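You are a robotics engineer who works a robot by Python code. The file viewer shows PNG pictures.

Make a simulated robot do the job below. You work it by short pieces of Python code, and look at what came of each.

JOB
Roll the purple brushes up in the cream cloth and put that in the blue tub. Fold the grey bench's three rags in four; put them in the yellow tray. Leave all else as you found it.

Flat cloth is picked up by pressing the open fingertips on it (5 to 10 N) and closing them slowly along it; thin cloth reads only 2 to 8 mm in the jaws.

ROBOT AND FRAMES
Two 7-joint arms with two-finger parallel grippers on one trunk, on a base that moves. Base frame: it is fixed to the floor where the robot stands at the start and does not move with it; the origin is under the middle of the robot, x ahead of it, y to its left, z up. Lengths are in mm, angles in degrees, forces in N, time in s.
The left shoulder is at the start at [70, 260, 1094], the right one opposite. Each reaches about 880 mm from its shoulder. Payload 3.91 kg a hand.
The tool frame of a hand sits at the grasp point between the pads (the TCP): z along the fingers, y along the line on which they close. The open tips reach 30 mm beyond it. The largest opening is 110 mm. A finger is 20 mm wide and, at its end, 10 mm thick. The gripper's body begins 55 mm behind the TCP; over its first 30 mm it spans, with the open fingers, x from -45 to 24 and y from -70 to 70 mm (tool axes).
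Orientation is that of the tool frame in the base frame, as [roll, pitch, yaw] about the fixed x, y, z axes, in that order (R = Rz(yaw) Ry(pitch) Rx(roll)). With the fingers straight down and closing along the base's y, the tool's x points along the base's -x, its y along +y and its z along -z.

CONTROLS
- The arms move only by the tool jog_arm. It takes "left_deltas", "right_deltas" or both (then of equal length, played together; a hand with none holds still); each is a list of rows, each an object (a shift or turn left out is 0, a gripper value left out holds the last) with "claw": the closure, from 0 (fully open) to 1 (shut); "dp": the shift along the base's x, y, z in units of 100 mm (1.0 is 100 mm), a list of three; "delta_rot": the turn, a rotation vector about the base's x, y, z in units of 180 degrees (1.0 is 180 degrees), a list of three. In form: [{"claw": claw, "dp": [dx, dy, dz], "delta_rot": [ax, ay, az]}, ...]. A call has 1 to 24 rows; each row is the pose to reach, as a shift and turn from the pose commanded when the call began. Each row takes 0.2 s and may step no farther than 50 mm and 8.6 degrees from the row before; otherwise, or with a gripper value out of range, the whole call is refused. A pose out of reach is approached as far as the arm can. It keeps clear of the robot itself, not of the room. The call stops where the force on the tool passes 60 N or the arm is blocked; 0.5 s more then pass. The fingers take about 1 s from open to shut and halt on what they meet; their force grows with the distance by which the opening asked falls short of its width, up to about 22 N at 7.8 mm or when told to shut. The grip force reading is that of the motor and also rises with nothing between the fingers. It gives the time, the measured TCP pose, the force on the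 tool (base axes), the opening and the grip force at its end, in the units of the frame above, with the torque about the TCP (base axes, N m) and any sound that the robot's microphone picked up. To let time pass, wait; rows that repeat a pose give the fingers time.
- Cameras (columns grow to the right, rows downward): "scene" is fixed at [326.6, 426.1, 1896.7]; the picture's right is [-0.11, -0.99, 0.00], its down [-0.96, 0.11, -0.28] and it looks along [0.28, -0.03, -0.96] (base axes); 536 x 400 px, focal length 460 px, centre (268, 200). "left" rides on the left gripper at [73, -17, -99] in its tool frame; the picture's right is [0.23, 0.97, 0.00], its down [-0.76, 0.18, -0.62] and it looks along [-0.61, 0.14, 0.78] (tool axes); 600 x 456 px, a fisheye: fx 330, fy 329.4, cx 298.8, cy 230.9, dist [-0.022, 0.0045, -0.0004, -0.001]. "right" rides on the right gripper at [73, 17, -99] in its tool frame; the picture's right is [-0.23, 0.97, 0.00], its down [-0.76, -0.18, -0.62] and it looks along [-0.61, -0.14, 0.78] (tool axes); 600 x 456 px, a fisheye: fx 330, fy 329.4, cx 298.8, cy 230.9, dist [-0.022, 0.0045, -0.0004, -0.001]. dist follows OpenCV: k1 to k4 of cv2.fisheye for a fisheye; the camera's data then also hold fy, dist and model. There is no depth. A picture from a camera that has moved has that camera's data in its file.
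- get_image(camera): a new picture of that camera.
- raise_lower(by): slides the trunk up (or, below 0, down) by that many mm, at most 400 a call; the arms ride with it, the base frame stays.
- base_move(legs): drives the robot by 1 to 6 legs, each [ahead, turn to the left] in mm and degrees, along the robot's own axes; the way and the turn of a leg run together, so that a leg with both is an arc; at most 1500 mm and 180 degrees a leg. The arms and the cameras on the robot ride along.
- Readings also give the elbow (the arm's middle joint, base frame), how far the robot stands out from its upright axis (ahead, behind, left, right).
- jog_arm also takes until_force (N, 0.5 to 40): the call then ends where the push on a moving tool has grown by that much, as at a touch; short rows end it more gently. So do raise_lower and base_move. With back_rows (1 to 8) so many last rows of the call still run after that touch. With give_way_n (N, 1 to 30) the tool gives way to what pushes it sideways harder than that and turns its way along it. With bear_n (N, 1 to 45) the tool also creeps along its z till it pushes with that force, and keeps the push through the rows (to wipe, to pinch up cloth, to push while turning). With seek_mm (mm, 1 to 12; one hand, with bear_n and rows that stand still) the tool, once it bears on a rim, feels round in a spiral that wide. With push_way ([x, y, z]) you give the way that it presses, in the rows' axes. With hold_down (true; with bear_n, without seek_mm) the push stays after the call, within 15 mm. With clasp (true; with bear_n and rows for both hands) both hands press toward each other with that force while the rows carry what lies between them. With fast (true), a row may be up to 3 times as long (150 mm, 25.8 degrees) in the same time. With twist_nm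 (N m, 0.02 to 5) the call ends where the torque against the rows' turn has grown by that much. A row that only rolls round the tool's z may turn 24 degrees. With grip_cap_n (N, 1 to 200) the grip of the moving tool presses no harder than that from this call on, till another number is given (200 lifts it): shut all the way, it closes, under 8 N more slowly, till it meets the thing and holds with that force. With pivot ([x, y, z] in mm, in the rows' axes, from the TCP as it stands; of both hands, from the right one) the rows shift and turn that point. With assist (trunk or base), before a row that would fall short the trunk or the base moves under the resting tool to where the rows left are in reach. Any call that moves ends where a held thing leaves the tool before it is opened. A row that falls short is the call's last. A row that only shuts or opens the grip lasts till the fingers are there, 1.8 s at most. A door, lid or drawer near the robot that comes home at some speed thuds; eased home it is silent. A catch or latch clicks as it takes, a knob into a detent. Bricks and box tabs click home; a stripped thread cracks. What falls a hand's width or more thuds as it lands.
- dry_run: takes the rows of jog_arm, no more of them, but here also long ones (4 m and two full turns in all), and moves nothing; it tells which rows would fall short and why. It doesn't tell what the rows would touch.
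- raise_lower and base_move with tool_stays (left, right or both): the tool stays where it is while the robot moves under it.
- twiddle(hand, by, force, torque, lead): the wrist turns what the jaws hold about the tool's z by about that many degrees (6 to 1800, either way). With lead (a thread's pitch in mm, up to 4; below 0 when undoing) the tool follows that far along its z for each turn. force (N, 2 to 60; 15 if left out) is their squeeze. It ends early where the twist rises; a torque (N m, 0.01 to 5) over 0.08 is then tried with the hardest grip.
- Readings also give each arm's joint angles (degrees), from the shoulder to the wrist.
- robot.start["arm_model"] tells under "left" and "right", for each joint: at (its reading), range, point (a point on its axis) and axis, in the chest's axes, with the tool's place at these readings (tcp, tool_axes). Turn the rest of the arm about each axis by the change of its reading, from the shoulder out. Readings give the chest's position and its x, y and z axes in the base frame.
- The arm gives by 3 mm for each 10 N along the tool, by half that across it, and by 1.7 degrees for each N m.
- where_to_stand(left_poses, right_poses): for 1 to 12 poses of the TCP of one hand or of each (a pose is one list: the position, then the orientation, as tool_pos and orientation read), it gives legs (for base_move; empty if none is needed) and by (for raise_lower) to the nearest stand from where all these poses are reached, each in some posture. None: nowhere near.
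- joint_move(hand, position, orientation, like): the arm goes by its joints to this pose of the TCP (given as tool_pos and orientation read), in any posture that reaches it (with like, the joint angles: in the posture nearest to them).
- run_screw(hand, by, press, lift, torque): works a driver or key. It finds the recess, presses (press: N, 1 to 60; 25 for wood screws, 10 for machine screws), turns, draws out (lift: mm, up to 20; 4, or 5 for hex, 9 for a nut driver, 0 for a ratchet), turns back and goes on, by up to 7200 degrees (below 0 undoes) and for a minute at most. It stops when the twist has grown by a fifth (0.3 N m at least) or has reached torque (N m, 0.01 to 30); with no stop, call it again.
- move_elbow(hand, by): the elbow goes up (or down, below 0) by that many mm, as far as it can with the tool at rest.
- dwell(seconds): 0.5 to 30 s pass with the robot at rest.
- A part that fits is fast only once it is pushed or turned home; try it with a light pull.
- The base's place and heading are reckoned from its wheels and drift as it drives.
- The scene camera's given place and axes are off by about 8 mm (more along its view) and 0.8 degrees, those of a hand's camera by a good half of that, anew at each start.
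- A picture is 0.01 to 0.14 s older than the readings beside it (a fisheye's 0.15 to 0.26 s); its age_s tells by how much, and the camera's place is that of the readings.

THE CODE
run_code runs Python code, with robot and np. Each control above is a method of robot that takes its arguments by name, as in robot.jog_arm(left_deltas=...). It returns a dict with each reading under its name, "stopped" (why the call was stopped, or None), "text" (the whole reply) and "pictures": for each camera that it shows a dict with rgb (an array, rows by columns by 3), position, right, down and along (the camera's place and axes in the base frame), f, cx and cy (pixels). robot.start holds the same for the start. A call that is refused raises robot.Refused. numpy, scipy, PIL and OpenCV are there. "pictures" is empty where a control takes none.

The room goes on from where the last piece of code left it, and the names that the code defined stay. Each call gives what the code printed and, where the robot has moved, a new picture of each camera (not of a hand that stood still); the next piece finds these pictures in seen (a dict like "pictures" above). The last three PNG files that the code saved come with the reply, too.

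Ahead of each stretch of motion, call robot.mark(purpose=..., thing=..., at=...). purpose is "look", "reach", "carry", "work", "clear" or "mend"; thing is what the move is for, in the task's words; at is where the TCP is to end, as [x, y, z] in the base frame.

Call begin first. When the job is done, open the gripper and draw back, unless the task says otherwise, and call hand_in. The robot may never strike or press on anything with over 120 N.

Request:
begin()

```text
The code runs in /workdir/runs/start0.
time: 0.0
left_tool_pos: [194.8, 635.7, 1012.8]
left_orientation: [-180.0, 0.0, -180.0]
left_wrist_force: [0.0, 0.0, 0.0]
left_wrist_torque: [0.0, 0.0, 0.0]
left_opening: 109.9
left_finger_force: 0.0
left_joint angles: [134.4, 20.8, 78.2, 116.4, 63.3, 32.8, 120.3]
left_elbow: [311.0, 423.0, 1339.0]
right_tool_pos: [313.2, 47.7, 1062.4]
right_orientation: [180.0, 0.0, 179.9]
right_wrist_force: [0.0, 0.0, 0.0]
right_wrist_torque: [0.0, 0.0, 0.0]
right_opening: 109.9
right_finger_force: 0.1
right_joint angles: [134.8, -4.1, -87.4, 112.9, -67.8, 39.8, -143.7]
right_elbow: [336.0, -202.0, 1360.0]
trunk travel left (down, up): [-604.0, 336.0]
robot x, y, heading: [-1.7, -1.1, 0.1]
stands out: [420.0, 280.0, 710.0, 320.0]
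chest position: [0.1, 0.2, 1094.4]
chest axes: [[1.0, 0.0, -0.0001], [0.0, 1.0, -0.0002], [0.0001, 0.0002, 1.0]]
at 0 s; pictures: scene, right, left
```

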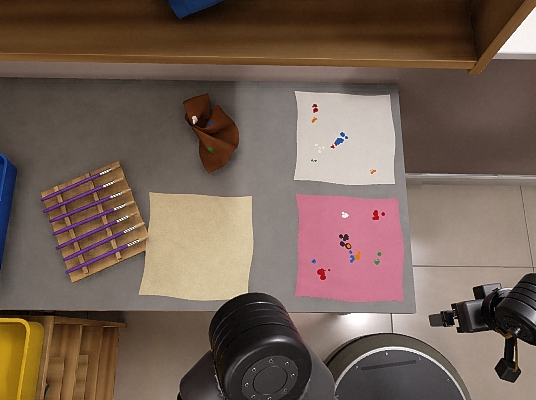

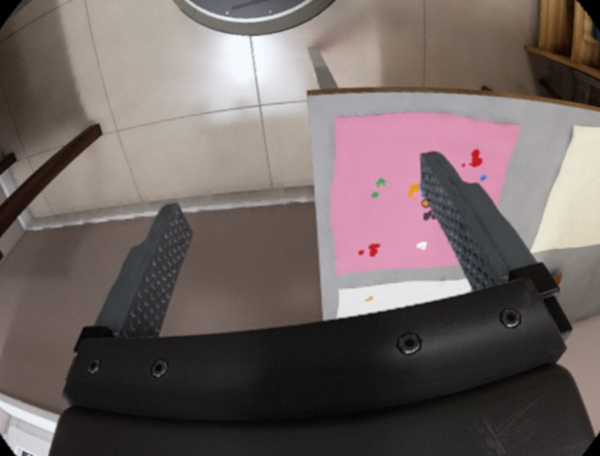

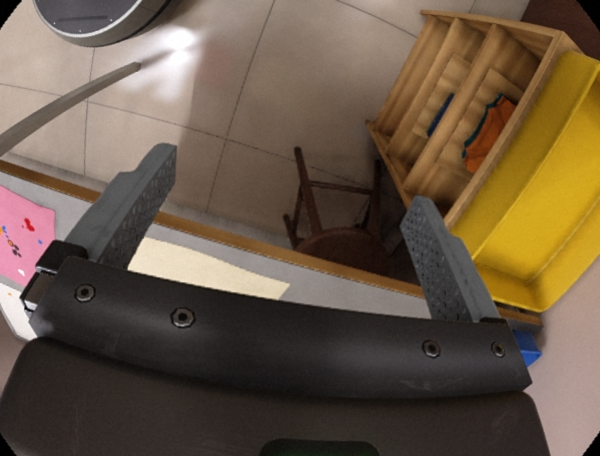

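```python
import numpy as np, cv2
from PIL import Image
s=robot.start
print(s.keys())
for k,v in s['pictures'].items():
    print(k,{a:(b if a!='rgb' else b.shape) for a,b in v.items()})
print(s['arm_model'])
print(s['text'])
im=Image.fromarray(s['pictures']['scene']['rgb'])
im.resize((1608,1200),Image.LANCZOS).save('scene3.png')
```

```text
dict_keys(['stopped', 'text', 'time', 'left_tool_pos', 'left_orientation', 'left_wrist_force', 'left_wrist_torque', 'left_opening', 'left_finger_force', 'left_joint angles', 'left_elbow', 'right_tool_pos', 'right_orientation', 'right_wrist_force', 'right_wrist_torque', 'right_opening', 'right_finger_force', 'right_joint angles', 'right_elbow', 'trunk travel left (down, up)', 'robot x, y, heading', 'stands out', 'chest position', 'chest axes', 'pictures', 'arm_model'])
scene {'position': array([ 326.6,  426.1, 1896.7]), 'right': array([-0.1099, -0.9939,  0.    ]), 'down': array([-0.9551,  0.1056, -0.2769]), 'along': array([ 0.2752, -0.0304, -0.9609]), 'f': 460.1, 'cx': 268.0, 'cy': 200.0, 'age_s': 0.021, 'rgb': (400, 536, 3)}
right {'position': array([ 240.2,   63.5, 1161.3]), 'right': array([0.2284, 0.9736, 0.    ]), 'down': array([ 0.762 , -0.1788,  0.6225]), 'along': array([ 0.606 , -0.1421, -0.7827]), 'f': 330.0, 'cx': 298.8, 'cy': 230.9, 'fy': 329.4, 'dist': array([-0.022 ,  0.0045, -0.0004, -0.001 ]), 'model': 'fisheye', 'age_s': 0.158, 'rgb': (456, 600, 3)}
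left {'position': array([ 121.5,  618.7, 1112.2]), 'right': array([-0.2264,  0.9741,  0.0015]), 'down': array([0.7623, 0.1763, 0.6228]), 'along': array([ 0.6064,  0.1421, -0.7824]), 'f': 330.0, 'cx': 298.8, 'cy': 230.9, 'fy': 329.4, 'dist': array([-0.022 ,  0.0045, -0.0004, -0.001 ]), 'model': 'fisheye', 'age_s': 0.189, 'rgb': (456, 600, 3)}
{'left': {'at': [134.38, 20.8, 78.18, 116.39, 63.26, 32.83, 120.29], 'range': [[-66.0, 170.0], [-23.0, 147.0], [-147.0, 147.0], [2.0, 144.0], [-84.0, 84.0], [-115.0, 115.0], [-172.0, 172.0]], 'point': [[69.9, 187.5, 0.1], [69.9, 259.9, 0.1], [145.7, 300.2, 74.4], [310.5, 422.6, 244.6], [173.4, 598.6, 174.0], [194.6, 635.0, 108.8], [194.6, 635.1, 53.8]], 'axis': [[0.0, -1.0, -0.0002], [-0.6995, -0.0002, 0.7146], [-0.6681, -0.3549, -0.654], [-0.6327, -0.1917, 0.7503], [-0.4244, -0.7246, -0.543], [-0.8632, 0.5049, 0.0008], [0.0001, -0.0013, 1.0]], 'slides': [False, False, False, False, False, False, False], 'tcp': [194.5, 635.3, -81.2], 'tool_axes': [[-1.0, 0.0006, 0.0001], [0.0006, 1.0, 0.0013], [-0.0001, 0.0013, -1.0]]}, 'right': {'at': [134.75, -4.07, -87.41, 112.95, -67.8, 39.79, -143.74], 'range': [[-66.0, 170.0], [-23.0, 147.0], [-147.0, 147.0], [2.0, 144.0], [-84.0, 84.0], [-115.0, 115.0], [-172.0, 172.0]], 'point': [[69.9, -188.1, 0.0], [69.9, -260.4, 0.0], [150.3, -252.4, 79.7], [335.4, -202.7, 265.2], [273.0, 17.9, 217.8], [313.0, 47.2, 158.2], [313.0, 47.2, 103.2]], 'axis': [[0.0, -1.0, -0.0002], [0.7041, 0.0002, -0.7101], [0.7083, 0.0707, 0.7023], [-0.7011, -0.0453, 0.7116], [0.6202, 0.4537, 0.6399], [-0.5906, 0.8069, 0.0004], [-0.0003, 0.0003, -1.0]], 'slides': [False, False, False, False, False, False, False], 'tcp': [312.9, 47.2, -31.8], 'tool_axes': [[-1.0, 0.001, 0.0004], [0.001, 1.0, 0.0003], [-0.0003, 0.0003, -1.0]]}}
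time: 0.0
left_tool_pos: [194.8, 635.7, 1012.8]
left_orientation: [-180.0, 0.0, -180.0]
left_wrist_force: [0.0, 0.0, 0.0]
left_wrist_torque: [0.0, 0.0, 0.0]
left_opening: 109.9
left_finger_force: 0.0
left_joint angles: [134.4, 20.8, 78.2, 116.4, 63.3, 32.8, 120.3]
left_elbow: [311.0, 423.0, 1339.0]
right_tool_pos: [313.2, 47.7, 1062.4]
right_orientation: [180.0, 0.0, 179.9]
right_wrist_force: [0.0, 0.0, 0.0]
right_wrist_torque: [0.0, 0.0, 0.0]
right_opening: 109.9
right_finger_force: 0.1
right_joint angles: [134.8, -4.1, -87.4, 112.9, -67.8, 39.8, -143.7]
right_elbow: [336.0, -202.0, 1360.0]
trunk travel left (down, up): [-604.0, 336.0]
robot x, y, heading: [-1.7, -1.1, 0.1]
stands out: [420.0, 280.0, 710.0, 320.0]
chest position: [0.1, 0.2, 1094.4]
chest axes: [[1.0, 0.0, -0.0001], [0.0, 1.0, -0.0002], [0.0001, 0.0002, 1.0]]
at 0 s; pictures: scene3.png
```

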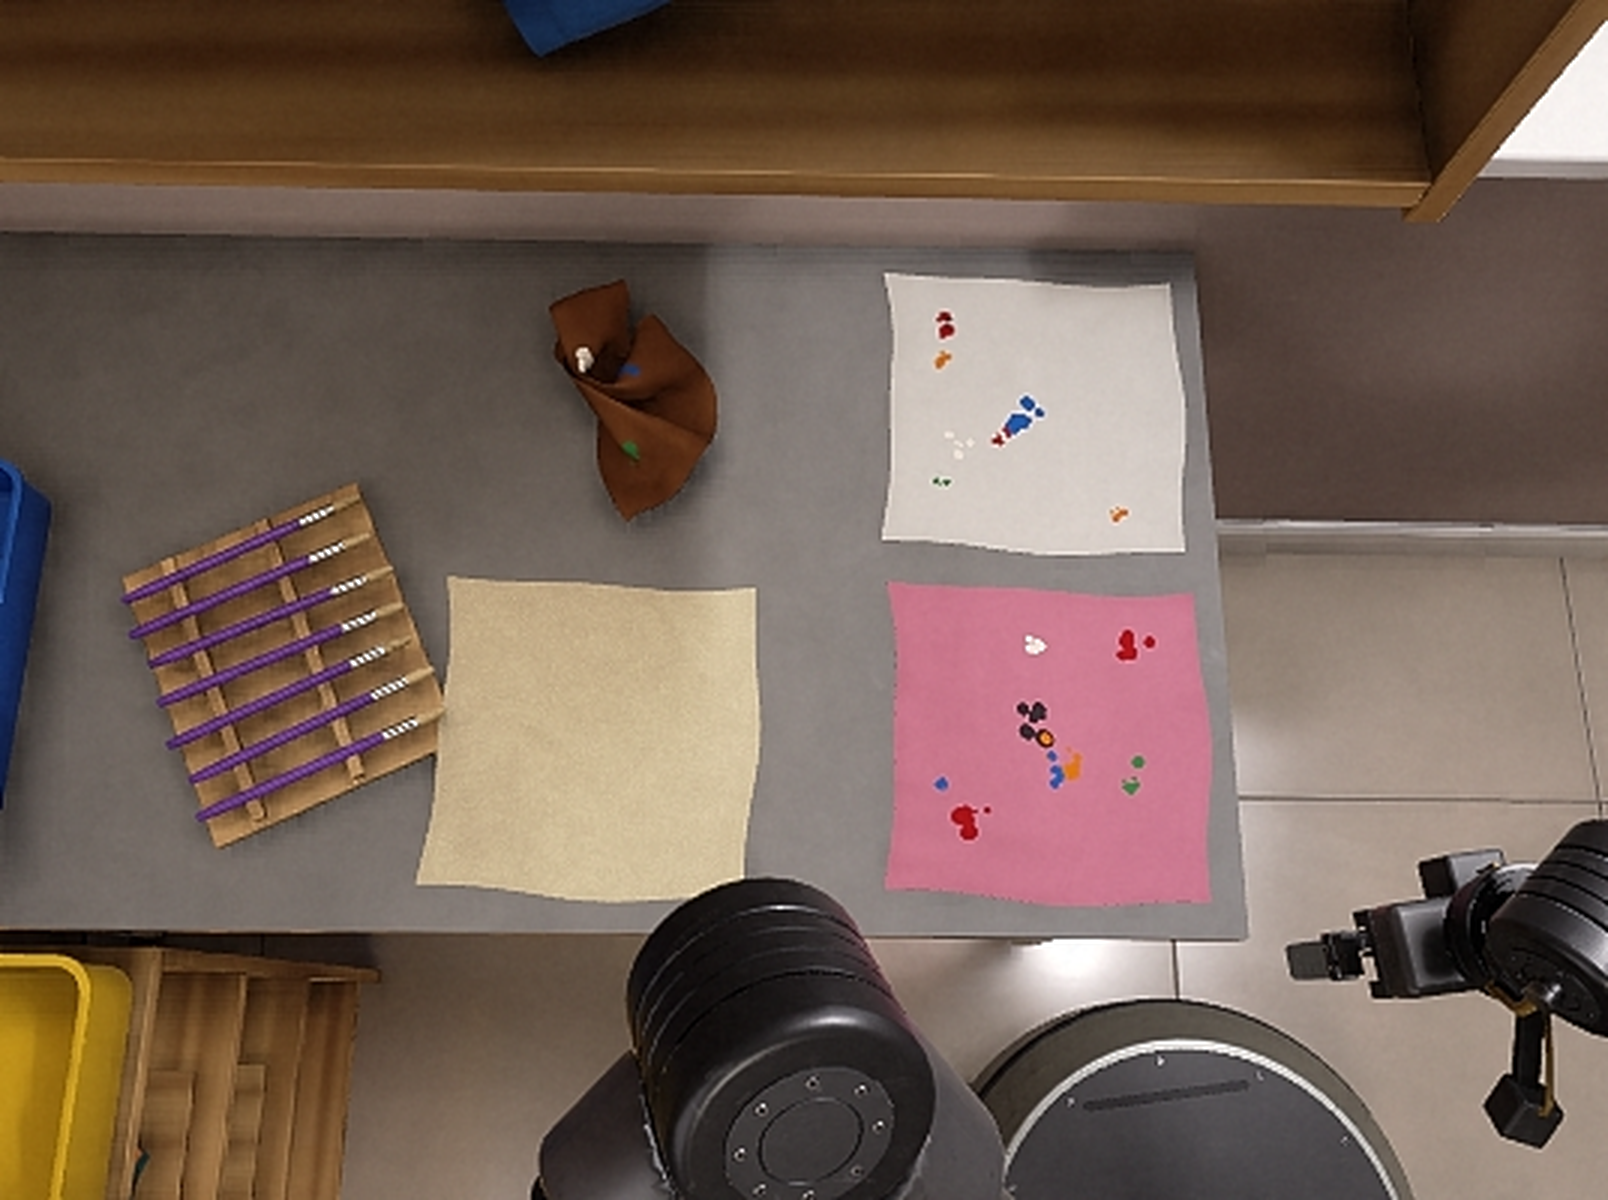

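```python
def ray(cam,u,v):
    if cam.get('model')=='fisheye':
        K=np.array([[cam['f'],0,cam['cx']],[0,cam['fy'],cam['cy']],[0,0,1.]])
        xd=(u-cam['cx'])/cam['f']; yd=(v-cam['cy'])/cam['fy']
        td=np.hypot(xd,yd); t=td
        k=cam['dist']
        for i in range(20):
            t=td/(1+k[0]*t**2+k[1]*t**4+k[2]*t**6+k[3]*t**8)
        if td<1e-9: d=np.array([0,0,1.])
        else: d=np.array([np.sin(t)*xd/td,np.sin(t)*yd/td,np.cos(t)])
    else:
        d=np.array([(u-cam['cx'])/cam['f'],(v-cam['cy'])/cam['f'],1.])
    w=d[0]*np.array(cam['right'])+d[1]*np.array(cam['down'])+d[2]*np.array(cam['along'])
    return np.array(cam['position'],float), w/np.linalg.norm(w)
def onz(cam,u,v,z):
    o,d=ray(cam,u,v); return o+d*(z-o[2])/d[2]
def proj(cam,P):
    P=np.array(P,float)-cam['position']
    x,y,z=P@cam['right'],P@cam['down'],P@cam['along']
    if cam.get('model')=='fisheye':
        r=np.hypot(x,y); t=np.arctan2(r,z); k=cam['dist']
        td=t*(1+k[0]*t**2+k[1]*t**4+k[2]*t**6+k[3]*t**8)
        return np.array([cam['cx']+cam['f']*td*x/r, cam['cy']+cam['fy']*td*y/r])
    return np.array([cam['cx']+cam['f']*x/z,cam['cy']+cam['f']*y/z])
def tri(*obs):
    A=np.zeros((3,3));b=np.zeros(3);R=[]
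    for cam,u,v in obs:
        o,d=ray(cam,u,v);M=np.eye(3)-np.outer(d,d);A+=M;b+=M@o;R.append((o,d))
    p=np.linalg.solve(A,b)
    return p,[round(float(np.linalg.norm(np.cross(p-o,d))),1) for o,d in R]
np.set_printoptions(precision=1,suppress=True)
S0=s['pictures']['scene'];R0=s['pictures']['right'];L0=s['pictures']['left']
Image.fromarray(R0['rgb']).resize((1500,1140),Image.LANCZOS).save('r.png')
Image.fromarray(L0['rgb']).resize((1500,1140),Image.LANCZOS).save('l.png')
print(tri((S0,1211/3,902/3),(R0,335.5,117)))
print(tri((S0,886/3,888/3),(R0,520,125)))
print(tri((S0,1194/3,595/3),(R0,337,273)))
print(tri((S0,1248/3,938/3),(R0,307.5,94)))
print(tri((S0,966/3,820/3),(R0,476,157)))
print(tri((S0,1035/3,644/3),(R0,422,245.5)))
print(tri((S0,1119/3,514/3),(R0,369,298.5)))
print(tri((S0,417/3,883/3),(L0,290,284)))
```

```text
(array([371.8,  85.1, 764.6]), [10.9, 10.9])
(array([412.6, 347. , 776.6]), [10.8, 10.8])
(array([618.5,  50.5, 788. ]), [15.6, 15.6])
(array([340.4,  56.1, 745.3]), [9.8, 9.8])
(array([458. , 274.5, 773.3]), [10.2, 10.2])
(array([596. , 191.1, 782. ]), [15.1, 15.1])
(array([698.7,  98.2, 785.7]), [17.6, 17.6])
(array([441.9, 695.9, 820.6]), [15.1, 15.1])
at 0 s; pictures: r.png, l.png
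```

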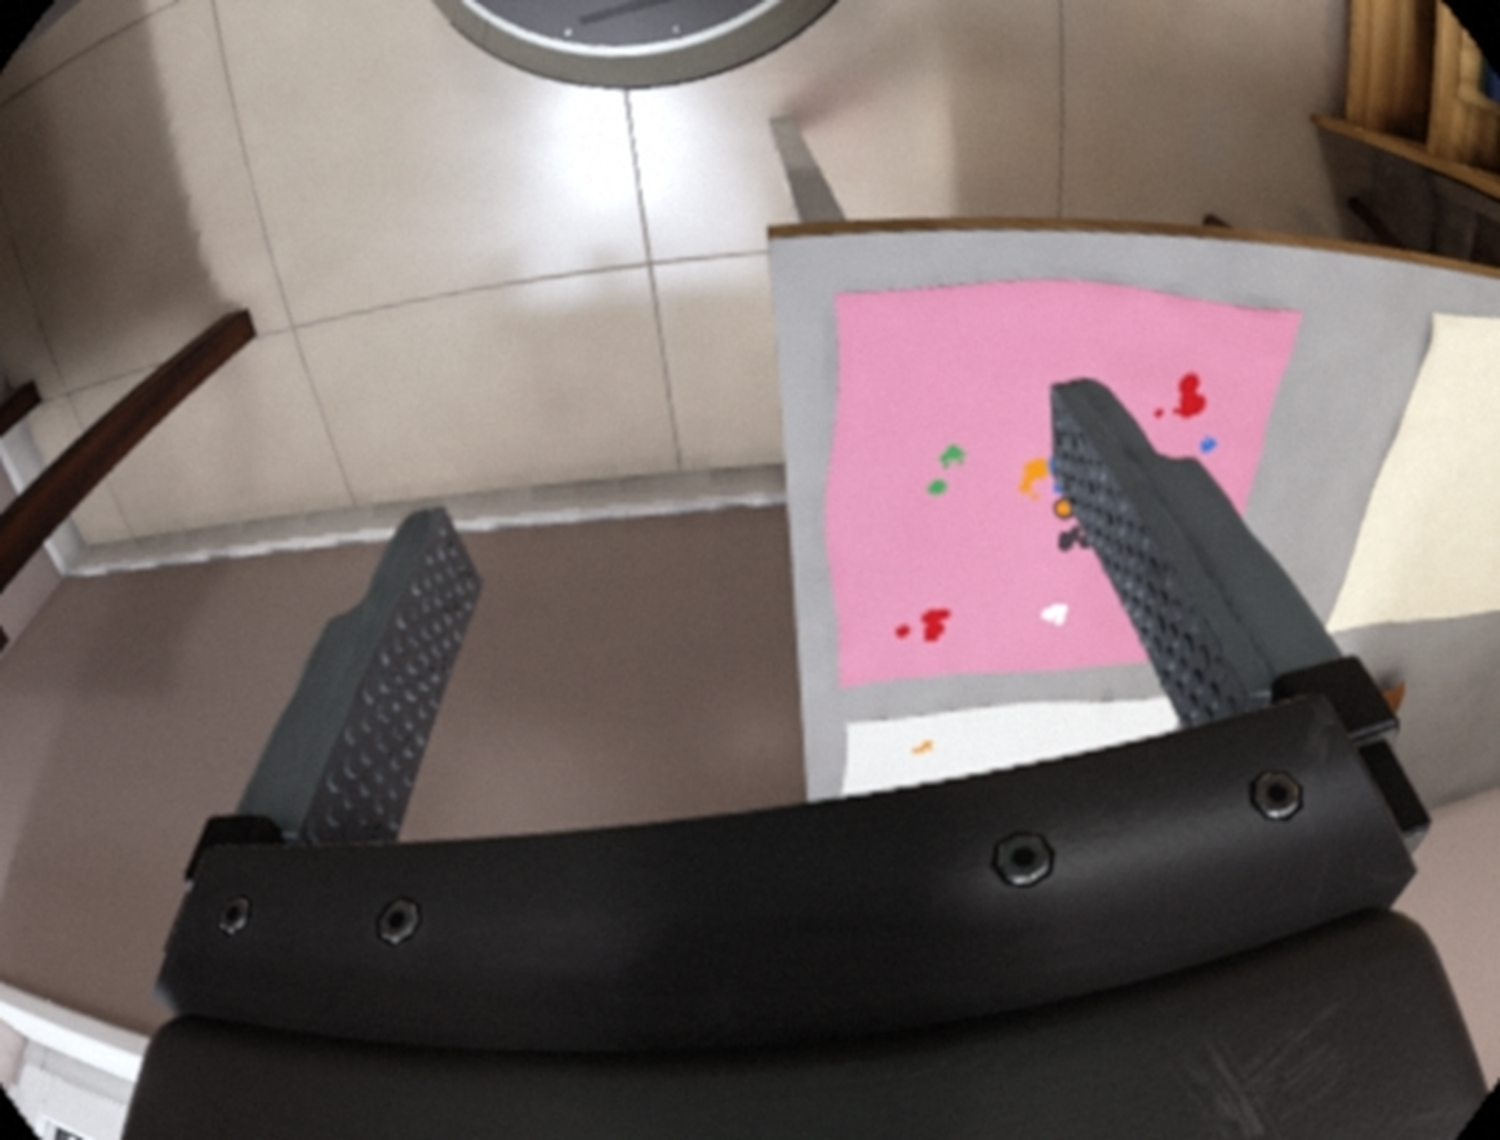

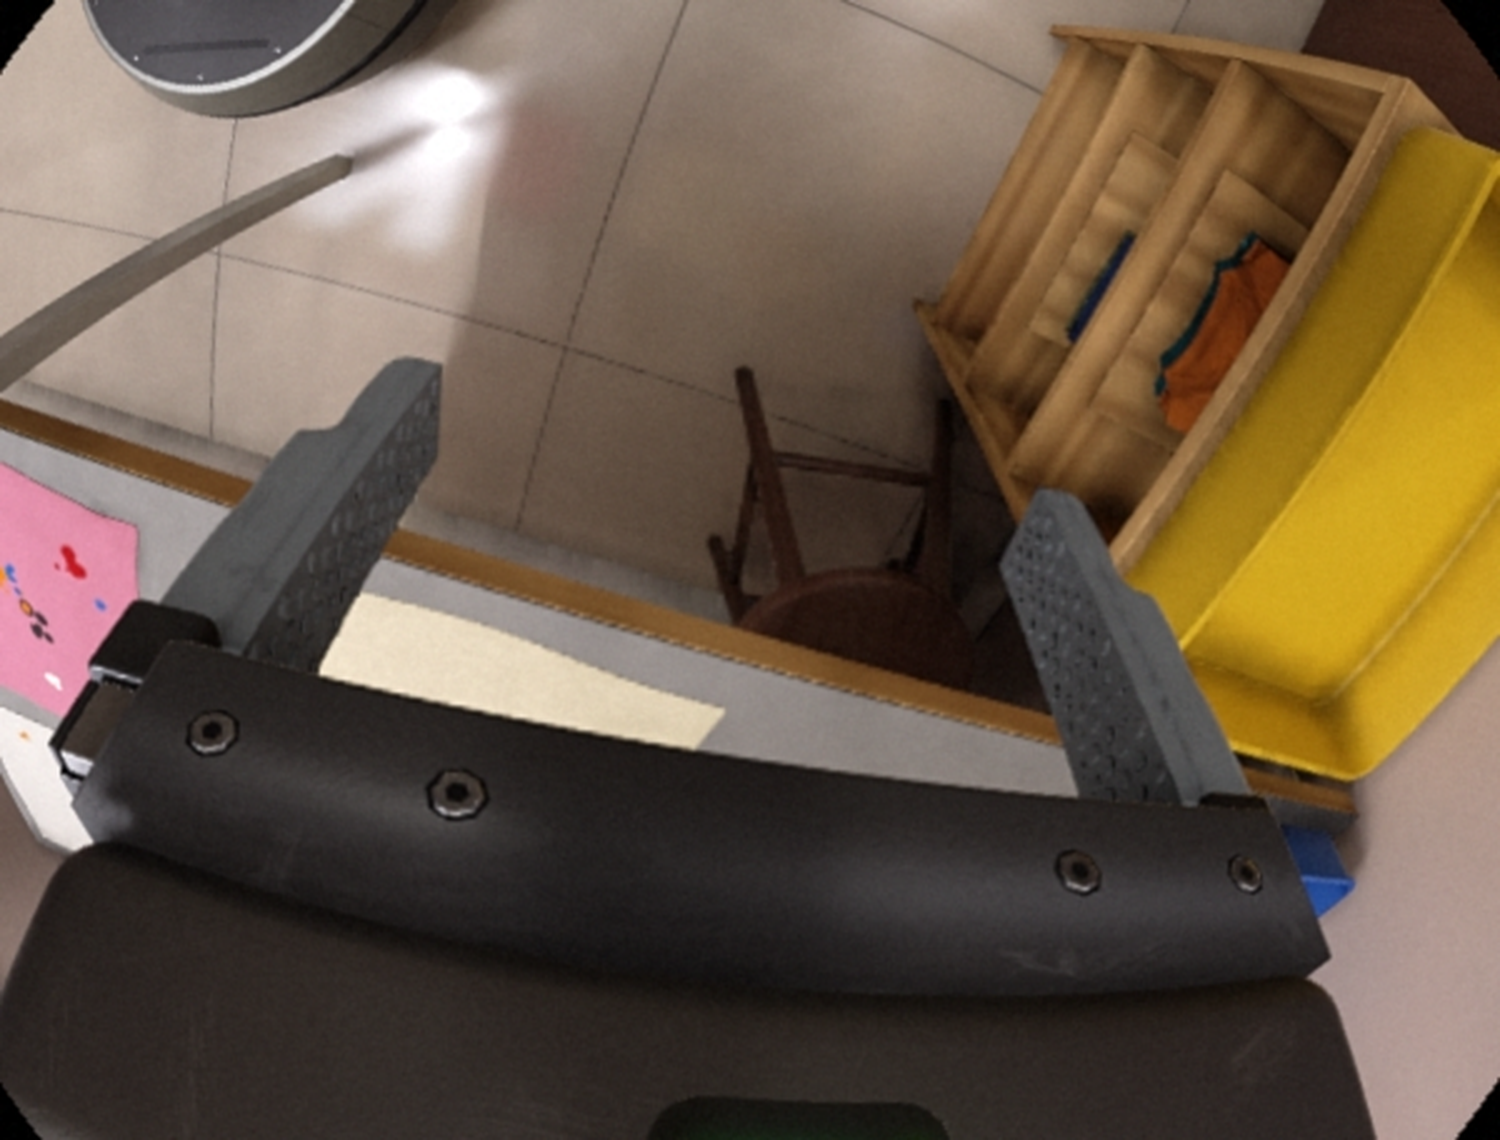

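```python
from scipy.spatial.transform import Rotation as Rot
from scipy.optimize import least_squares
def px(u,v,k): return ((u+.5)/k-.5,(v+.5)/k-.5)
pts={ # scene(3x), right(2.5x), left(2.5x)
'pNL':[(886,888),(1301,313),(136,524)],
'red':[(966,820),(1190,396),(72,562)],
'blu':[(941,784),(1208,444),(100,605)],
'whi':[(1035,644),(1055,613),(53,681)],
'ora':[(1119,514),(922,747),(24,735)],
'ring':[(1045,738),(1063,508),(26,606)],
'pNR':[(1211,902),(837,294),None],
'pFR':[(1194,595),(841,687),None],
'tab':[(1248,938),(769,240),None],
'g1':[(1138,762),(937,487),None],
'g2':[(1131,786),(952,456),None],
'r2':[(1149,642),(903,631),None],
'cNL':[(417,883),None,(725,710)],
'wNR':[(1185,551),(847,724),None],
}
for k,v in pts.items():
    if v[1] and v[2]: print(k,tri((R0,*px(*v[1],2.5)),(L0,*px(*v[2],2.5))))
def adj(cam,p):
    c=dict(cam); M=np.stack([cam['right'],cam['down'],cam['along']],1)
    M2=M@Rot.from_rotvec(np.radians(p[3:6])).as_matrix()
    c['position']=np.array(cam['position'])+M@p[:3]
    c['right'],c['down'],c['along']=M2.T
    return c
names=list(pts)
def res(x):
    cs=[adj(S0,x[0:6]),adj(R0,x[6:12]),adj(L0,x[12:18])]; z=x[18]
    r=list(x[0:3]/[6,6,10])+list(x[3:6]/0.6)+list(x[6:9]/3)+list(x[9:12]/0.35)+list(x[12:15]/3)+list(x[15:18]/0.35)
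    for i,n in enumerate(names):
        P=[x[19+2*i],x[20+2*i],z]
        for c,o,k in zip(cs,pts[n],[3,2.5,2.5]):
            if o: r+=list((proj(c,P)-px(*o,k))/0.7)
    return np.array(r)
x0=np.zeros(19+2*len(names));x0[18]=780
for i,n in enumerate(names): x0[19+2*i:21+2*i]=onz(S0,*px(*pts[n][0],3),780)[:2]
o=least_squares(res,x0);print(o.cost,o.x[:19]);print(o.fun[18:])
cov=np.linalg.inv(o.jac.T@o.jac);print(np.sqrt(np.diag(cov))[:21])
SC=adj(S0,o.x[:6]);ZT=o.x[18]
for n,p in dict(cNL=(417,883),cFL=(449,577),cFR=(756,589),cNR=(745,880),pNL=(886,888),pNR=(1211,902),pFR=(1194,595),pFL=(889,582),wNL=(882,539),wNR=(1185,551),wFR=(1170,284),wFL=(885,273),tNR=(1248,938),tFR=(1193,255),tNL=(0,930),tFL=(0,232),br1=(628,520),br2=(625,282),br3=(550,305),br4=(716,410),rk1=(219,847),rk2=(123,579),rk3=(356,484),tub=(50,505),tub2=(0,810)).items():
    print(n,onz(SC,*px(*p,3),ZT))
```

```text
pNL (array([408.5, 324.8, 799.1]), [3.1, 3.1])
red (array([451.2, 254.3, 798.9]), [2.2, 2.2])
blu (array([484.2, 268.5, 798.7]), [1.9, 1.9])
whi (array([588.4, 174.1, 798.3]), [2.0, 2.0])
ora (array([693.5,  80.9, 796.8]), [2.8, 2.8])
ring (array([510.6, 178.7, 796.9]), [2.6, 2.6])
9.752766346551354 [  5.4  -1.    3.    0.5   1.3   0.6  -0.   -0.8   0.3   0.    0.2  -0.2
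   1.2   1.   -0.3   0.   -0.1  -0.3 801.3]
[-0.1  0.1 -0.4 -0.8  0.1  1.  -0.   0.9 -0.2  0.5  0.2  0.1  0.2 -0.1
  0.3  0.4  0.  -0.5 -0.2  0.3  0.1  0.6 -0.  -0.5  0.5  0.1  0.5  0.2
 -0.3  0.1  0.5  0.2  0.5  0.1 -0.6  0.4 -0.8 -0.2 -0.4 -0.1 -0.6 -1.
 -0.5 -0.9  0.2  0.4  0.1  0.2  0.1  0.1  0.1  0.1 -0.1 -0.3 -0.1 -0.2
  0.4 -0.   0.2 -0.   0.3 -0.6  0.3 -0.5 -0.1 -0.2 -0.1 -0.2]
[5.3 5.2 6.  0.3 0.3 0.3 2.8 2.6 2.6 0.3 0.3 0.2 2.8 2.5 2.5 0.3 0.2 0.2
 4.1 3.3 2.8]
cNL [457.1 685.7 801.3]
cFL [702.9 647.9 801.3]
cFR [662.2 397.6 801.3]
cNR [427.8 433.5 801.3]
pNL [408.1 325.3 801.3]
pNR [365.9  74.9 801.3]
pFR [613.3  36.6 801.3]
pFL [655.  287.3 801.3]
wNL [693.  287.7 801.3]
wNR [652.1  36.2 801.3]
wFR [900.4  -1.7 801.3]
wFL [940.5 249.6 801.3]
tNR [335.5  52.  801.3]
tFR [926.7 -28.2 801.3]
tNL [ 461.1 1001.4  801.3]
tFL [1071.  1023.7  801.3]
br1 [735.1 497.  801.3]
br2 [958.1 479.6 801.3]
br3 [943.1 546.9 801.3]
br4 [826.3 413.  801.3]
rk1 [503.7 836.5 801.3]
rk2 [733.1 912.6 801.3]
rk3 [794.4 720.9 801.3]
tub [805.6 973.3 801.3]
tub2 [ 553.6 1004.8  801.3]
at 0 s; pictures: none, as the robot has not moved
```

```python
import time
t=time.time()
r=robot.get_image(camera='scene'); print(r.keys(), time.time()-t)
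def grab(cam,n=1):
    ims=[]
    for i in range(n):
        r=robot.get_image(camera=cam); c=r['pictures'][cam]; ims.append(c['rgb'].astype(float))
    c=dict(c); c['rgb']=np.mean(ims,0).round().astype(np.uint8); return c
S1=grab('scene',6)
def crop(c,box,k,name,gain=1.0):
    im=Image.fromarray(np.clip(c['rgb']*gain,0,255).astype(np.uint8)).crop(box); im.resize((int(im.width*k),int(im.height*k)),Image.BICUBIC).save(name)
crop(S1,(30,150,170,295),8,'a.png',1.2)
crop(S1,(165,80,260,185),10,'b.png',1.8)
print([m for m in dir(robot) if not m.startswith('_')])
```

```text
dict_keys(['stopped', 'text', 'taken', 'pictures']) 0.3769567012786865
['Refused', 'start']
at 0 s; pictures: a.png, b.png
```

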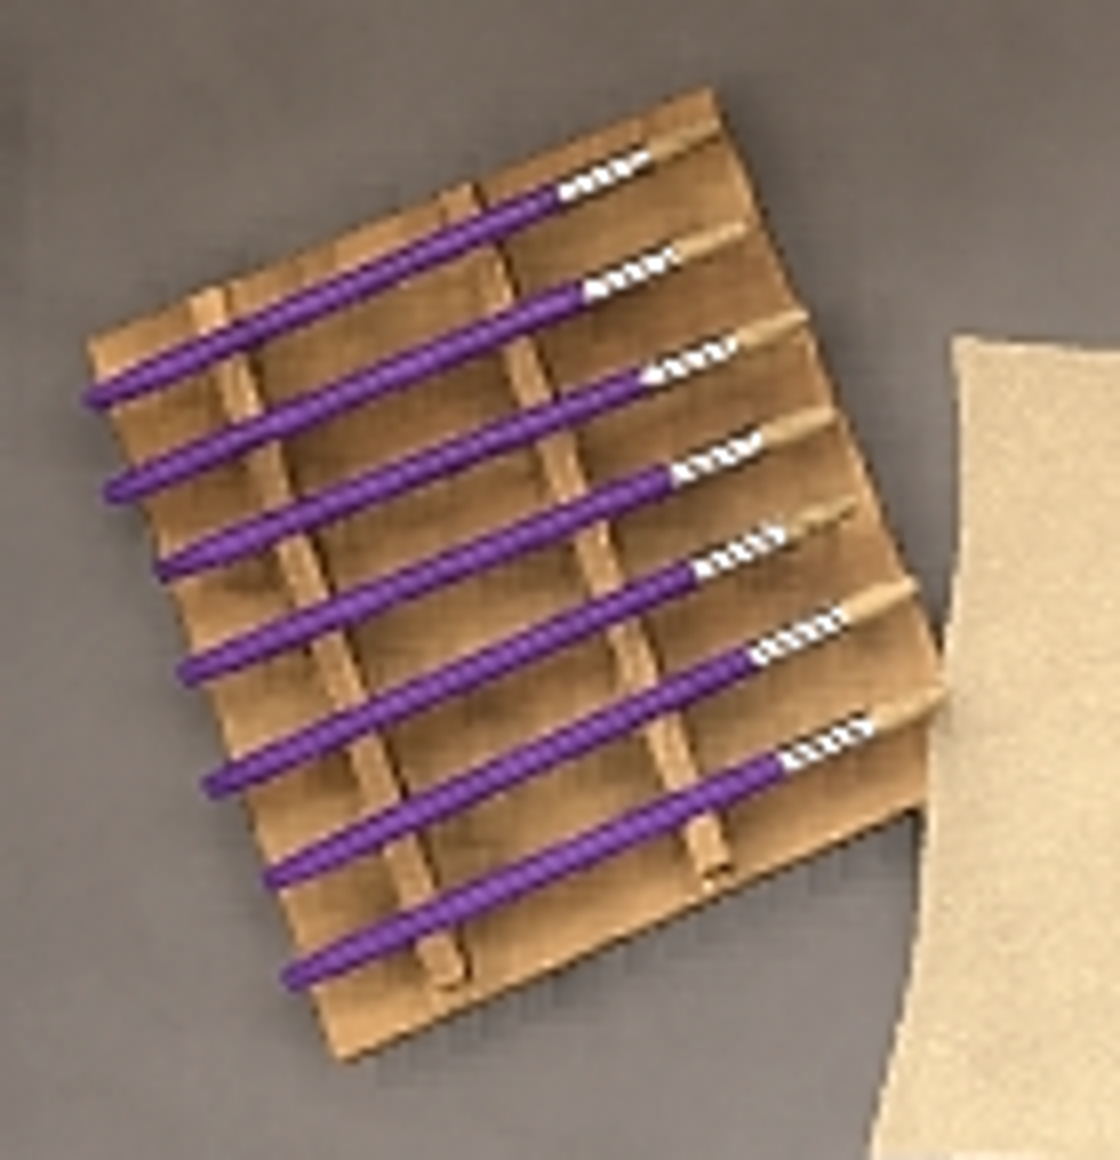

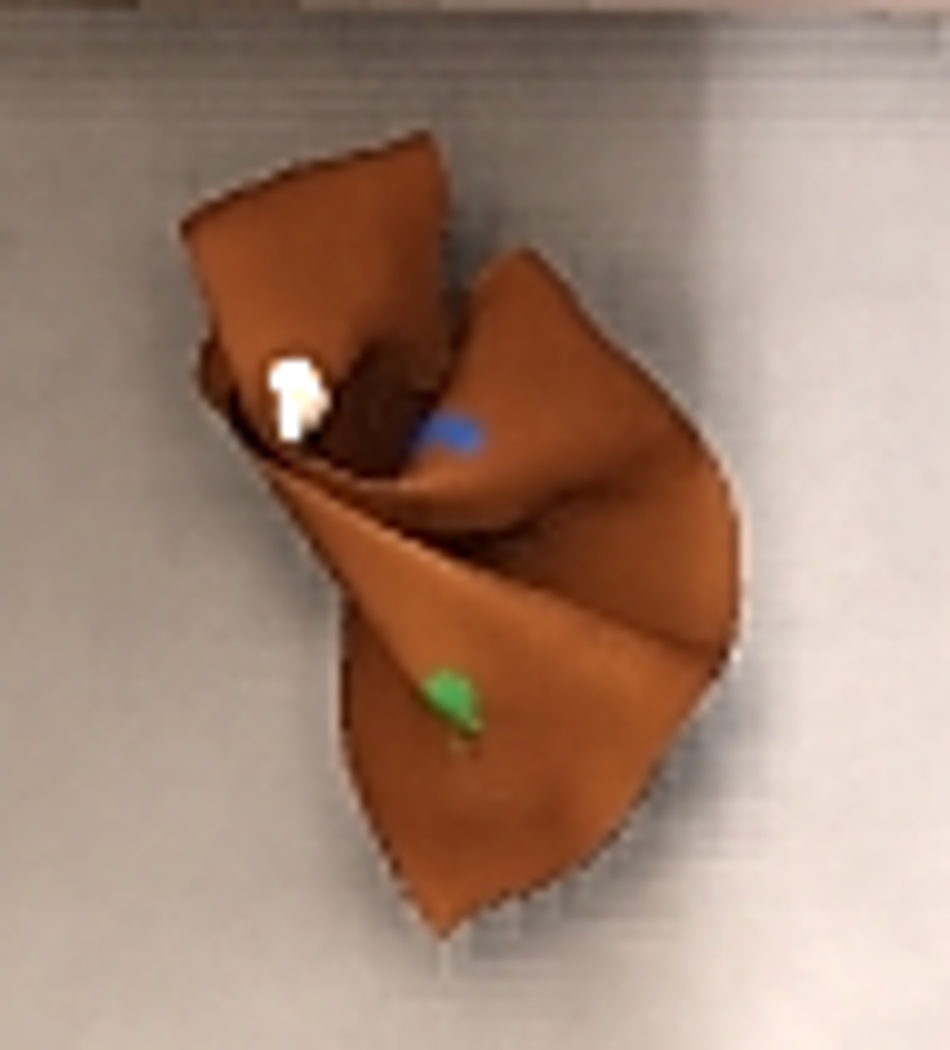

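```python
LC0=adj(L0,o.x[12:18]);RC0=adj(R0,o.x[6:12])
O_B=np.array([335.5,52.]);TH=np.arctan2(-(461.1-335.5),1001.4-52)
EX=np.array([np.cos(TH),np.sin(TH),0]);EY=np.array([-np.sin(TH),np.cos(TH),0]);print(np.degrees(TH))
def toB(p): p=np.array(p,float);d=p[:2]-O_B;return np.array([d@EX[:2],d@EY[:2],*p[2:]])
def frB(x,y,z): return np.array([*(O_B+x*EX[:2]+y*EY[:2]),z])
for n,(u,v,z) in dict(shelf_foot1=(918,303,0),shelf_foot2=(1053,30,0),stool1=(742,370,0),stool2=(945,402,0),stool3=(712,540,0),leg=(345,165,0),benchNL=(1355,812,800),base=(230,116,150)).items():
    p=onz(LC0,*px(u,v,2.5),z);print(n,p,toB(p))
print('shelf foot',tri((LC0,*px(918,303,2.5)),(SC,*px(380,975,3))))
for z in (780,820,860,900):
    print(z,'shelf top front (scene)',toB(onz(SC,*px(163,950,3),z)),toB(onz(SC,*px(130,1190,3),z)),' left',toB(onz(LC0,*px(1392,80,2.5),z)),toB(onz(LC0,*px(1112,545,2.5),z)))
for z in (860,900,940,980):
    print(z,'tray rim (scene)',toB(onz(SC,*px(85,965,3),z)),toB(onz(SC,*px(65,1195,3),z)),' left',toB(onz(LC0,*px(1495,165,2.5),z)),toB(onz(LC0,*px(1180,650,2.5),z)),toB(onz(LC0,*px(1365,778,2.5),z)))
for z in (1200,1250,1300,1350): print(z,'wall shelf',toB(onz(SC,*px(1425,218,3),z)),toB(onz(SC,*px(0,180,3),z)))
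BR=[((85,403),(555,198),(648,160),(720,130)),((106,498),(583,293),(678,255),(748,225)),((158,575),(645,381),(737,345),(806,318)),((180,677),(672,477),(763,440),(835,413)),((205,791),(694,572),(787,532),(857,503)),((267,882),(752,657),(847,617),(916,585)),((285,983),(780,765),(874,724),(944,693))]
for b in BR:
    P=[toB(onz(SC,30+(u+.5)/8-.5,150+(v+.5)/8-.5,825)) for u,v in b]
    d=P[1]-P[0];print(P[0],P[1],P[3],np.linalg.norm(d),np.linalg.norm(P[3]-P[0]),np.degrees(np.arctan2(d[1],d[0])))
AM=s['arm_model']
def fk(hand,q):
    m=AM[hand];R=np.eye(3);t=np.zeros(3);P=[]
    for i in range(7):
        a=np.array(m['axis'][i]);a=a/np.linalg.norm(a);p=np.array(m['point'][i])
        P.append(R@p+t)
        Ri=Rot.from_rotvec(a*np.radians(q[i]-m['at'][i])).as_matrix()
        t=R@(p-Ri@p)+t;R=R@Ri
    return R@np.array(m['tcp'])+t,R@np.array(m['tool_axes']).T,P
p,R,P=fk('left',AM['left']['at']);print(p,[np.linalg.norm(P[i+1]-P[i]) for i in range(6)],np.linalg.norm(P[3]-P[1]),np.linalg.norm(P[5]-P[3]))
```

```text
-7.536130703709627
shelf_foot1 [441.  939.5   0. ] [-11.9 893.7   0. ]
shelf_foot2 [ -2.7 996.8   0. ] [-459.2  892.3    0. ]
stool1 [607.7 721.2   0. ] [182.1 699.1   0. ]
stool2 [ 582.  1031.8    0. ] [ 115.9 1003.7    0. ]
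stool3 [920.1 742.3   0. ] [489. 761.   0.]
leg [388.1  91.2   0. ] [47.  45.8  0. ]
benchNL [ 498.4 1262.2  800. ] [   2.7 1221.2  800. ]
base [291.7 -18.4 150. ] [-34.2 -75.5 150. ]
shelf foot (array([437.7, 933.5,  11.2]), [2.7, 2.7])
780 shelf top front (scene) [-13.3 841.5 780. ] [-185.8  842.1  780. ]  left [-422.5  802.3  780. ] [-129.   802.1  780. ]
820 shelf top front (scene) [-14.8 824.3 820. ] [-181.1  825.   820. ]  left [-406.1  770.2  820. ] [-147.9  770.   820. ]
860 shelf top front (scene) [-16.3 807.2 860. ] [-176.5  807.8  860. ]  left [-389.8  738.1  860. ] [-166.8  738.   860. ]
900 shelf top front (scene) [-17.9 790.1 900. ] [-171.8  790.7  900. ]  left [-373.4  706.   900. ] [-185.7  705.9  900. ]
860 tray rim (scene) [-27.1 861.3 860. ] [-179.8  851.6  860. ]  left [-400.3  808.1  860. ] [-130.   811.6  860. ] [ -85.3 1056.8  860. ]
900 tray rim (scene) [-28.2 842.1 900. ] [-175.   832.8  900. ]  left [-382.3  765.   900. ] [-154.7  767.9  900. ] [-117.   974.4  900. ]
940 tray rim (scene) [-29.3 822.8 940. ] [-170.2  813.9  940. ]  left [-364.3  721.8  940. ] [-179.4  724.2  940. ] [-148.8  891.9  940. ]
980 tray rim (scene) [-30.5 803.6 980. ] [-165.4  795.1  980. ]  left [-346.3  678.7  980. ] [-204.1  680.5  980. ] [-180.6  809.5  980. ]
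1200 wall shelf [ 384.8   -4.9 1200. ] [ 395.2  811.7 1200. ]
1250 wall shelf [ 353.1   21.7 1250. ] [ 362.7  779.5 1250. ]
1300 wall shelf [ 321.3   48.3 1300. ] [ 330.2  747.2 1300. ]
1350 wall shelf [ 289.6   74.9 1350. ] [ 297.7  715.  1350. ]
[255.7 892.1 825. ] [322.6 759.2 825. ] [345.3 711.2 825. ] 148.72663418339025 201.84116050035027 -63.27969822829413
[226.3 881.6 825. ] [292.1 747.5 825. ] [314.5 699.8 825. ] 149.43089112395725 202.13286524303896 -63.86239226403263
[202.9 863.  825. ] [264.4 725.9 825. ] [284.9 679.5 825. ] 150.25584926165132 201.024789050339 -65.81301669084688
[172.1 852.3 825. ] [234.5 714.8 825. ] [255.  668.1 825. ] 150.9565855599585 201.98042248865443 -65.588543846081
[138.4 840.4 825. ] [205.4 705.4 825. ] [227.1 659.1 825. ] 150.71594009517787 201.84961204047033 -63.60708746500017
[111.9 819.  825. ] [179.8 685.8 825. ] [202.1 639.5 825. ] 149.4394901388355 200.88106647562338 -63.01347699367125
[ 82.9 810.1 825. ] [147.6 674.7 825. ] [169.5 628.6 825. ] 150.0554753687222 201.05375227920163 -64.47857931136426
[194.5 635.3 -81.2] [np.float64(72.39999999999998), np.float64(113.53510470334716), np.float64(266.6624082993327), np.float64(234.00164529336115), np.float64(77.6237077187118), np.float64(55.00009090901578)] 379.6576089057086 277.46749359159173
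at 0 s; pictures: none, as the robot has not moved
```

```python
def Rtool(xdir_deg,tilt=0,tiltdir_deg=0):
    "fingers down, tool x along azimuth xdir; then lean so that the fingers point toward azimuth tiltdir by tilt deg"
    a=np.radians(xdir_deg);x=np.array([np.cos(a),np.sin(a),0]);z=np.array([0,0,-1.]);R=np.stack([x,np.cross(z,x),z],1)
    b=np.radians(tiltdir_deg);ax=np.cross(z,[np.cos(b),np.sin(b),0])
    return Rot.from_rotvec(ax*np.radians(tilt)).as_matrix()@R
def ik(hand,p,R,q0,ez=None):
    rg=np.array(AM[hand]['range'])
    def f(q):
        pp,RR,P=fk(hand,q)
        r=list(pp-p)+list(Rot.from_matrix(RR@R.T).as_rotvec()*300)
        r+=list(0.3*((q-rg.mean(1))/(rg[:,1]-rg[:,0])*2)**3)
        if ez is not None: r.append(0.01*(P[3][2]-ez))
        return r
    o_=least_squares(f,np.clip(q0,rg[:,0]+1,rg[:,1]-1),bounds=(rg[:,0],rg[:,1]))
    return o_.x,np.linalg.norm(o_.fun[:6]),fk(hand,o_.x)[2][3]
def ikbest(hand,p,R,ez=None):
    sg=1 if hand=='left' else -1;out=[]
    for q0 in ([60,50,40*sg,90,0,60,0],[110,30,80*sg,100,50*sg,40,60*sg],[20,30,0,90,0,80,0],[60,50,40*sg,90,0,-60,0]):
        out.append(ik(hand,np.array(p,float),R,np.array(q0,float),ez))
    return out
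for hand,p,R in [('left',[515,290,-260],Rtool(116)),('left',[400,40,-260],Rtool(90)),('left',[400,40,-260],Rtool(0)),('right',[400,-20,-260],Rtool(-90)),('right',[400,-20,-260],Rtool(0)),('right',[400,-20,-260],Rtool(90)),('right',[585,-40,-260],Rtool(-90)),('right',[360,-40,-220],Rtool(-90,50,0)),('right',[450,-40,-220],Rtool(-90,40,180))]:
    print(hand,p,R[:,0],R[:,2])
    for q,e,el in ikbest(hand,p,R): print('   ',q,round(e,1),el)
```

```text
left [515, 290, -260] [-0.4  0.9  0. ] [ 0.  0. -1.]
    [119.5 -20.6 141.7 107.8  44.4  15.2 125.4] 0.0 [396.1 144.9 156.6]
    [119.5 -20.6 141.7 107.8  44.4  15.2 125.4] 0.0 [396.1 144.9 156.6]
    [ 109.9   36.1 -122.6  105.8  -66.1    9.9   93.2] 0.0 [377.4 461.9  93.8]
    [  24.2    1.6    3.5  106.     0.  -115.   -67.9] 120.6 [ 253.1  272.3 -332.2]
left [400, 40, -260] [0. 1. 0.] [ 0.  0. -1.]
    [ 74.2 -23.  -12.6 144.    8.  115.  -59.5] 419.1 [410.8 105.8 -64.5]
    [121.9 -23.  147.  130.3  61.2   0.3  88.4] 178.1 [384.9 127.5 165.7]
    [ 109.7    2.3 -114.   118.2  -60.7    7.   113.5] 0.0 [431.2 246.9 115.9]
    [  11.7   -7.7  -32.9  119.1    0.  -115.   -56.3] 135.2 [ 171.   192.7 -359.6]
left [400, 40, -260] [1. 0. 0.] [ 0.  0. -1.]
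    [-66.  147.   65.3 134.1 -52.7   4.6   9.6] 144.5 [379.1 442.3 123.6]
    [121.9 -23.  147.  130.3  61.2   0.3  -1.7] 178.0 [384.9 127.5 165.7]
    [ 109.9    2.2 -114.3  118.3  -60.3    7.    23.6] 0.0 [430.8 246.4 117.2]
    [  24.2    3.8  -51.1  112.4   58.4 -115.   172. ] 166.4 [ 243.5  260.8 -337.5]
right [400, -20, -260] [ 0. -1.  0.] [ 0.  0. -1.]
    [ 109.4   -0.6 -113.3  115.5  -60.9    8.   114.1] 0.0 [ 430.5 -228.3  114.3]
    [ 109.4   -0.6 -113.3  115.5  -60.9    8.   114.1] 0.0 [ 430.5 -228.3  114.3]
    [ 109.4   -0.6 -113.3  115.5  -60.9    8.   114.1] 0.0 [ 430.5 -228.3  114.3]
    [  13.3   -9.5  -35.   116.2    0.  -115.   -53.9] 132.5 [ 180.2 -180.1 -354.4]
right [400, -20, -260] [1. 0. 0.] [ 0.  0. -1.]
    [ 109.7   -0.7 -113.6  115.6  -60.4    8.1   24.2] 0.0 [ 430.  -227.7  115.8]
    [ 109.7   -0.7 -113.6  115.6  -60.4    8.1   24.2] 0.0 [ 430.  -227.7  115.8]
    [ 109.7   -0.7 -113.6  115.6  -60.4    8.1   24.2] 0.0 [ 430.  -227.7  115.8]
    [ 109.7   -0.7 -113.6  115.6  -60.4    8.1   24.2] 0.0 [ 430.  -227.7  115.8]
right [400, -20, -260] [0. 1. 0.] [ 0.  0. -1.]
    [ 109.7   -0.7 -113.7  115.5  -60.4    8.1  -65.8] 0.0 [ 430.  -227.7  115.9]
    [ 109.7   -0.7 -113.7  115.5  -60.4    8.1  -65.8] 0.0 [ 430.  -227.7  115.9]
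    [ 109.7   -0.7 -113.7  115.5  -60.4    8.1  -65.8] 0.0 [ 430.  -227.7  115.9]
    [  13.3   -9.5  -34.9  116.1    0.  -115.   126.1] 132.5 [ 180.2 -180.2 -354.4]
right [585, -40, -260] [ 0. -1.  0.] [ 0.  0. -1.]
    [ 105.    -2.3 -120.8   72.5  -64.    23.4   76.1] 0.0 [ 438.2 -218.6   82.1]
    [ 105.    -2.3 -120.8   72.5  -64.    23.4   76.1] 0.0 [ 438.2 -218.6   82.1]
    [ 105.    -2.3 -120.8   72.5  -64.    23.4   76.1] 0.0 [ 438.2 -218.6   82.1]
    [  46.1  -17.1  -15.8   70.9   -0.  -115.   -66.8] 58.5 [ 349.2 -140.8 -227.7]
right [360, -40, -220] [ 0. -1.  0.] [ 0.8  0.  -0.6]
    [  -0.2  -23.   -19.1  144.   -78.7 -115.   -17.9] 42.9 [  97.9 -103.2 -344.5]
    [  97.8   -7.6 -147.   144.    67.1 -115.     7.5] 47.9 [ 442.8 -193.4   24.7]
    [  -0.2  -23.   -19.1  144.   -78.7 -115.   -17.9] 42.9 [  97.9 -103.2 -344.5]
    [  -0.2  -23.   -19.1  144.   -78.7 -115.   -17.9] 42.9 [  97.9 -103.2 -344.5]
right [450, -40, -220] [ 0. -1. -0.] [-0.6  0.  -0.8]
    [ 109.7   -5.4 -130.7   77.7  -58.8   67.4   79.9] 0.0 [ 429.2 -201.1  107.3]
    [ 109.7   -5.4 -130.7   77.7  -58.8   67.4   79.9] 0.0 [ 429.2 -201.1  107.3]
    [  92.1   -5.4 -139.9   50.3   84.   115.  -151.8] 38.1 [ 445.3 -204.8  -10.2]
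    [  75.7  -23.    16.3    2.   -11.7 -115.   -52. ] 145.0 [ 418.1 -120.6  -58.1]
at 0 s; pictures: none, as the robot has not moved
```

```python
_A={h:(np.array([np.array(a)/np.linalg.norm(a) for a in AM[h]['axis']]),np.array(AM[h]['point']),np.array(AM[h]['at']),np.array(AM[h]['tcp']),np.array(AM[h]['tool_axes']).T,np.array(AM[h]['range'])) for h in AM}
def rodr(a,t):
    K=np.array([[0,-a[2],a[1]],[a[2],0,-a[0]],[-a[1],a[0],0]]);return np.eye(3)+np.sin(t)*K+(1-np.cos(t))*K@K
def fkj(hand,q):
    ax,pt,at,tcp,ta,rg=_A[hand];R=np.eye(3);t=np.zeros(3);P=[];W=[]
    for i in range(7):
        P.append(R@pt[i]+t);W.append(R@ax[i]);Ri=rodr(ax[i],np.radians(q[i]-at[i]));t=R@(pt[i]-Ri@pt[i])+t;R=R@Ri
    p=R@tcp+t;P=np.array(P);W=np.array(W)
    J=np.vstack([np.cross(W,p-P).T,W.T*300])
    return p,R@ta,P,J
def dik(hand,p,R,q,it=40,cen=0.05):
    rg=_A[hand][5];q=np.array(q,float);mid=rg.mean(1);hw=(rg[:,1]-rg[:,0])/2
    for k in range(it):
        pp,RR,P,J=fkj(hand,q)
        e=np.r_[p-pp,cv2.Rodrigues(R@RR.T)[0].ravel()*300]
        n=np.linalg.norm(e)
        if n>100:e=e*100/n
        g=-cen*((q-mid)/hw)**5*(k<it-5)
        free=np.ones(7)
        for _ in range(3):
            Jf=J*free;Ji=Jf.T@np.linalg.inv(Jf@Jf.T+25*np.eye(6))
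            dq=np.degrees(Ji@e+(np.eye(7)-Ji@Jf)@(g*free))
            hit=((q+dq>rg[:,1])|(q+dq<rg[:,0]))&(free>0)
            if not hit.any():break
            free[hit]=0
        q=np.clip(q+dq,rg[:,0],rg[:,1])
    pp,RR,P,J=fkj(hand,q)
    return q,np.linalg.norm(np.r_[p-pp,cv2.Rodrigues(R@RR.T)[0].ravel()*300]),P[3]
def sols(hand,p,R,n=30,seed=0):
    rg=_A[hand][5];rs=np.random.RandomState(seed);out=[]
    for i in range(n):
        q,e,el=dik(hand,np.array(p,float),R,rg[:,0]+rs.rand(7)*(rg[:,1]-rg[:,0]),50,0.15)
        if e<2 and not any(np.abs(q-a).max()<30 for a,_ in out): out.append((q,el))
    return out
t=time.time()
for z in (-260,-400,-520):
  for hand,p,R in [('right',[400,-20,z],Rtool(-90)),('right',[585,-40,z],Rtool(-90)),('right',[380,-40,z+20],Rtool(-90,50,0)),('right',[450,-40,z+20],Rtool(-90,45,180)),('left',[515,290,z],Rtool(116))]:
    print(hand,p,R[:,0],R[:,2])
    for q,el in sols(hand,p,R,20): print('   ',q,el)
print(time.time()-t)
```

```text
right [400, -20, -260] [ 0. -1.  0.] [ 0.  0. -1.]
right [585, -40, -260] [ 0. -1.  0.] [ 0.  0. -1.]
right [380, -40, -240] [ 0. -1.  0.] [ 0.8  0.  -0.6]
right [450, -40, -240] [ 0. -1. -0.] [-0.7  0.  -0.7]
left [515, 290, -260] [-0.4  0.9  0. ] [ 0.  0. -1.]
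    [-64.8 147.   47.4 106.8 -57.4  12.4  95.4] [377.3 446.8 121.3]
right [400, -20, -400] [ 0. -1.  0.] [ 0.  0. -1.]
right [585, -40, -400] [ 0. -1.  0.] [ 0.  0. -1.]
    [  37.   -12.4  -27.    69.5   21.9 -109.   -82. ] [ 312.7 -165.5 -276. ]
right [380, -40, -380] [ 0. -1.  0.] [ 0.8  0.  -0.6]
    [ -17.   -20.1  -46.7  123.8   72.5  -37.  -146.4] [ -11.2 -109.1 -338.7]
    [  32.3   14.9  -79.5  124.7  -42.1 -112.3   29.4] [ 274.5 -327.9 -312.7]
right [450, -40, -380] [ 0. -1. -0.] [-0.7  0.  -0.7]
left [515, 290, -400] [-0.4  0.9  0. ] [ 0.  0. -1.]
    [ 96.5 -22.7 133.5  97.1  48.7   1.4 133.5] [427.7 134.5  19.7]
right [400, -20, -520] [ 0. -1.  0.] [ 0.  0. -1.]
    [  66.9    0.4 -111.9   85.2  -66.1  -21.2   84.8] [ 413.7 -234.2 -158.9]
    [  10.6   -4.2  -43.2   91.4   19.5 -102.8  -65.9] [ 161.6 -211.5 -365.2]
    [   7.3   -8.7  -28.2   91.4  -19.2 -102.7  -42.2] [ 144.7 -188.4 -365.2]
right [585, -40, -520] [ 0. -1.  0.] [ 0.  0. -1.]
    [ 38.2 -11.  -18.   45.7 -30.3 -84.4 -39. ] [ 321.8 -178.9 -272.1]
    [ 34.8 -15.8 -19.6  48.7  17.3 -86.3 -82.4] [ 300.2 -147.6 -280. ]
right [380, -40, -500] [ 0. -1.  0.] [ 0.8  0.  -0.6]
    [ -11.1   -3.4  -53.3  102.3   61.8  -35.3 -106.2] [  15.8 -213.2 -372.8]
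    [  45.3    9.2 -108.   103.6  -49.7  -99.6   67.3] [ 332.1 -291.9 -272.8]
right [450, -40, -500] [ 0. -1. -0.] [-0.7  0.  -0.7]
    [  50.1  -15.4   14.3    7.3  -46.8 -107.8  -28. ] [ 370.7 -167.5 -212.2]
left [515, 290, -520] [-0.4  0.9  0. ] [ 0.  0. -1.]
    [  16.4    0.4    6.6   83.8   -8.4 -100.2  -62.2] [ 206.4  266.  -354.1]
    [  19.1   -1.9   17.9   80.5  -42.5 -101.2  -38.4] [ 222.   256.7 -347.7]
    [ 78.8 -20.4 129.1  79.9  46.   -3.6 144.2] [422.1 150.3 -89.8]
    [  65.8   32.7 -100.4   76.4  -62.2  -14.2   68. ] [ 373.1  438.7 -142.1]
3.4027931690216064
at 0 s; pictures: none, as the robot has not moved
```

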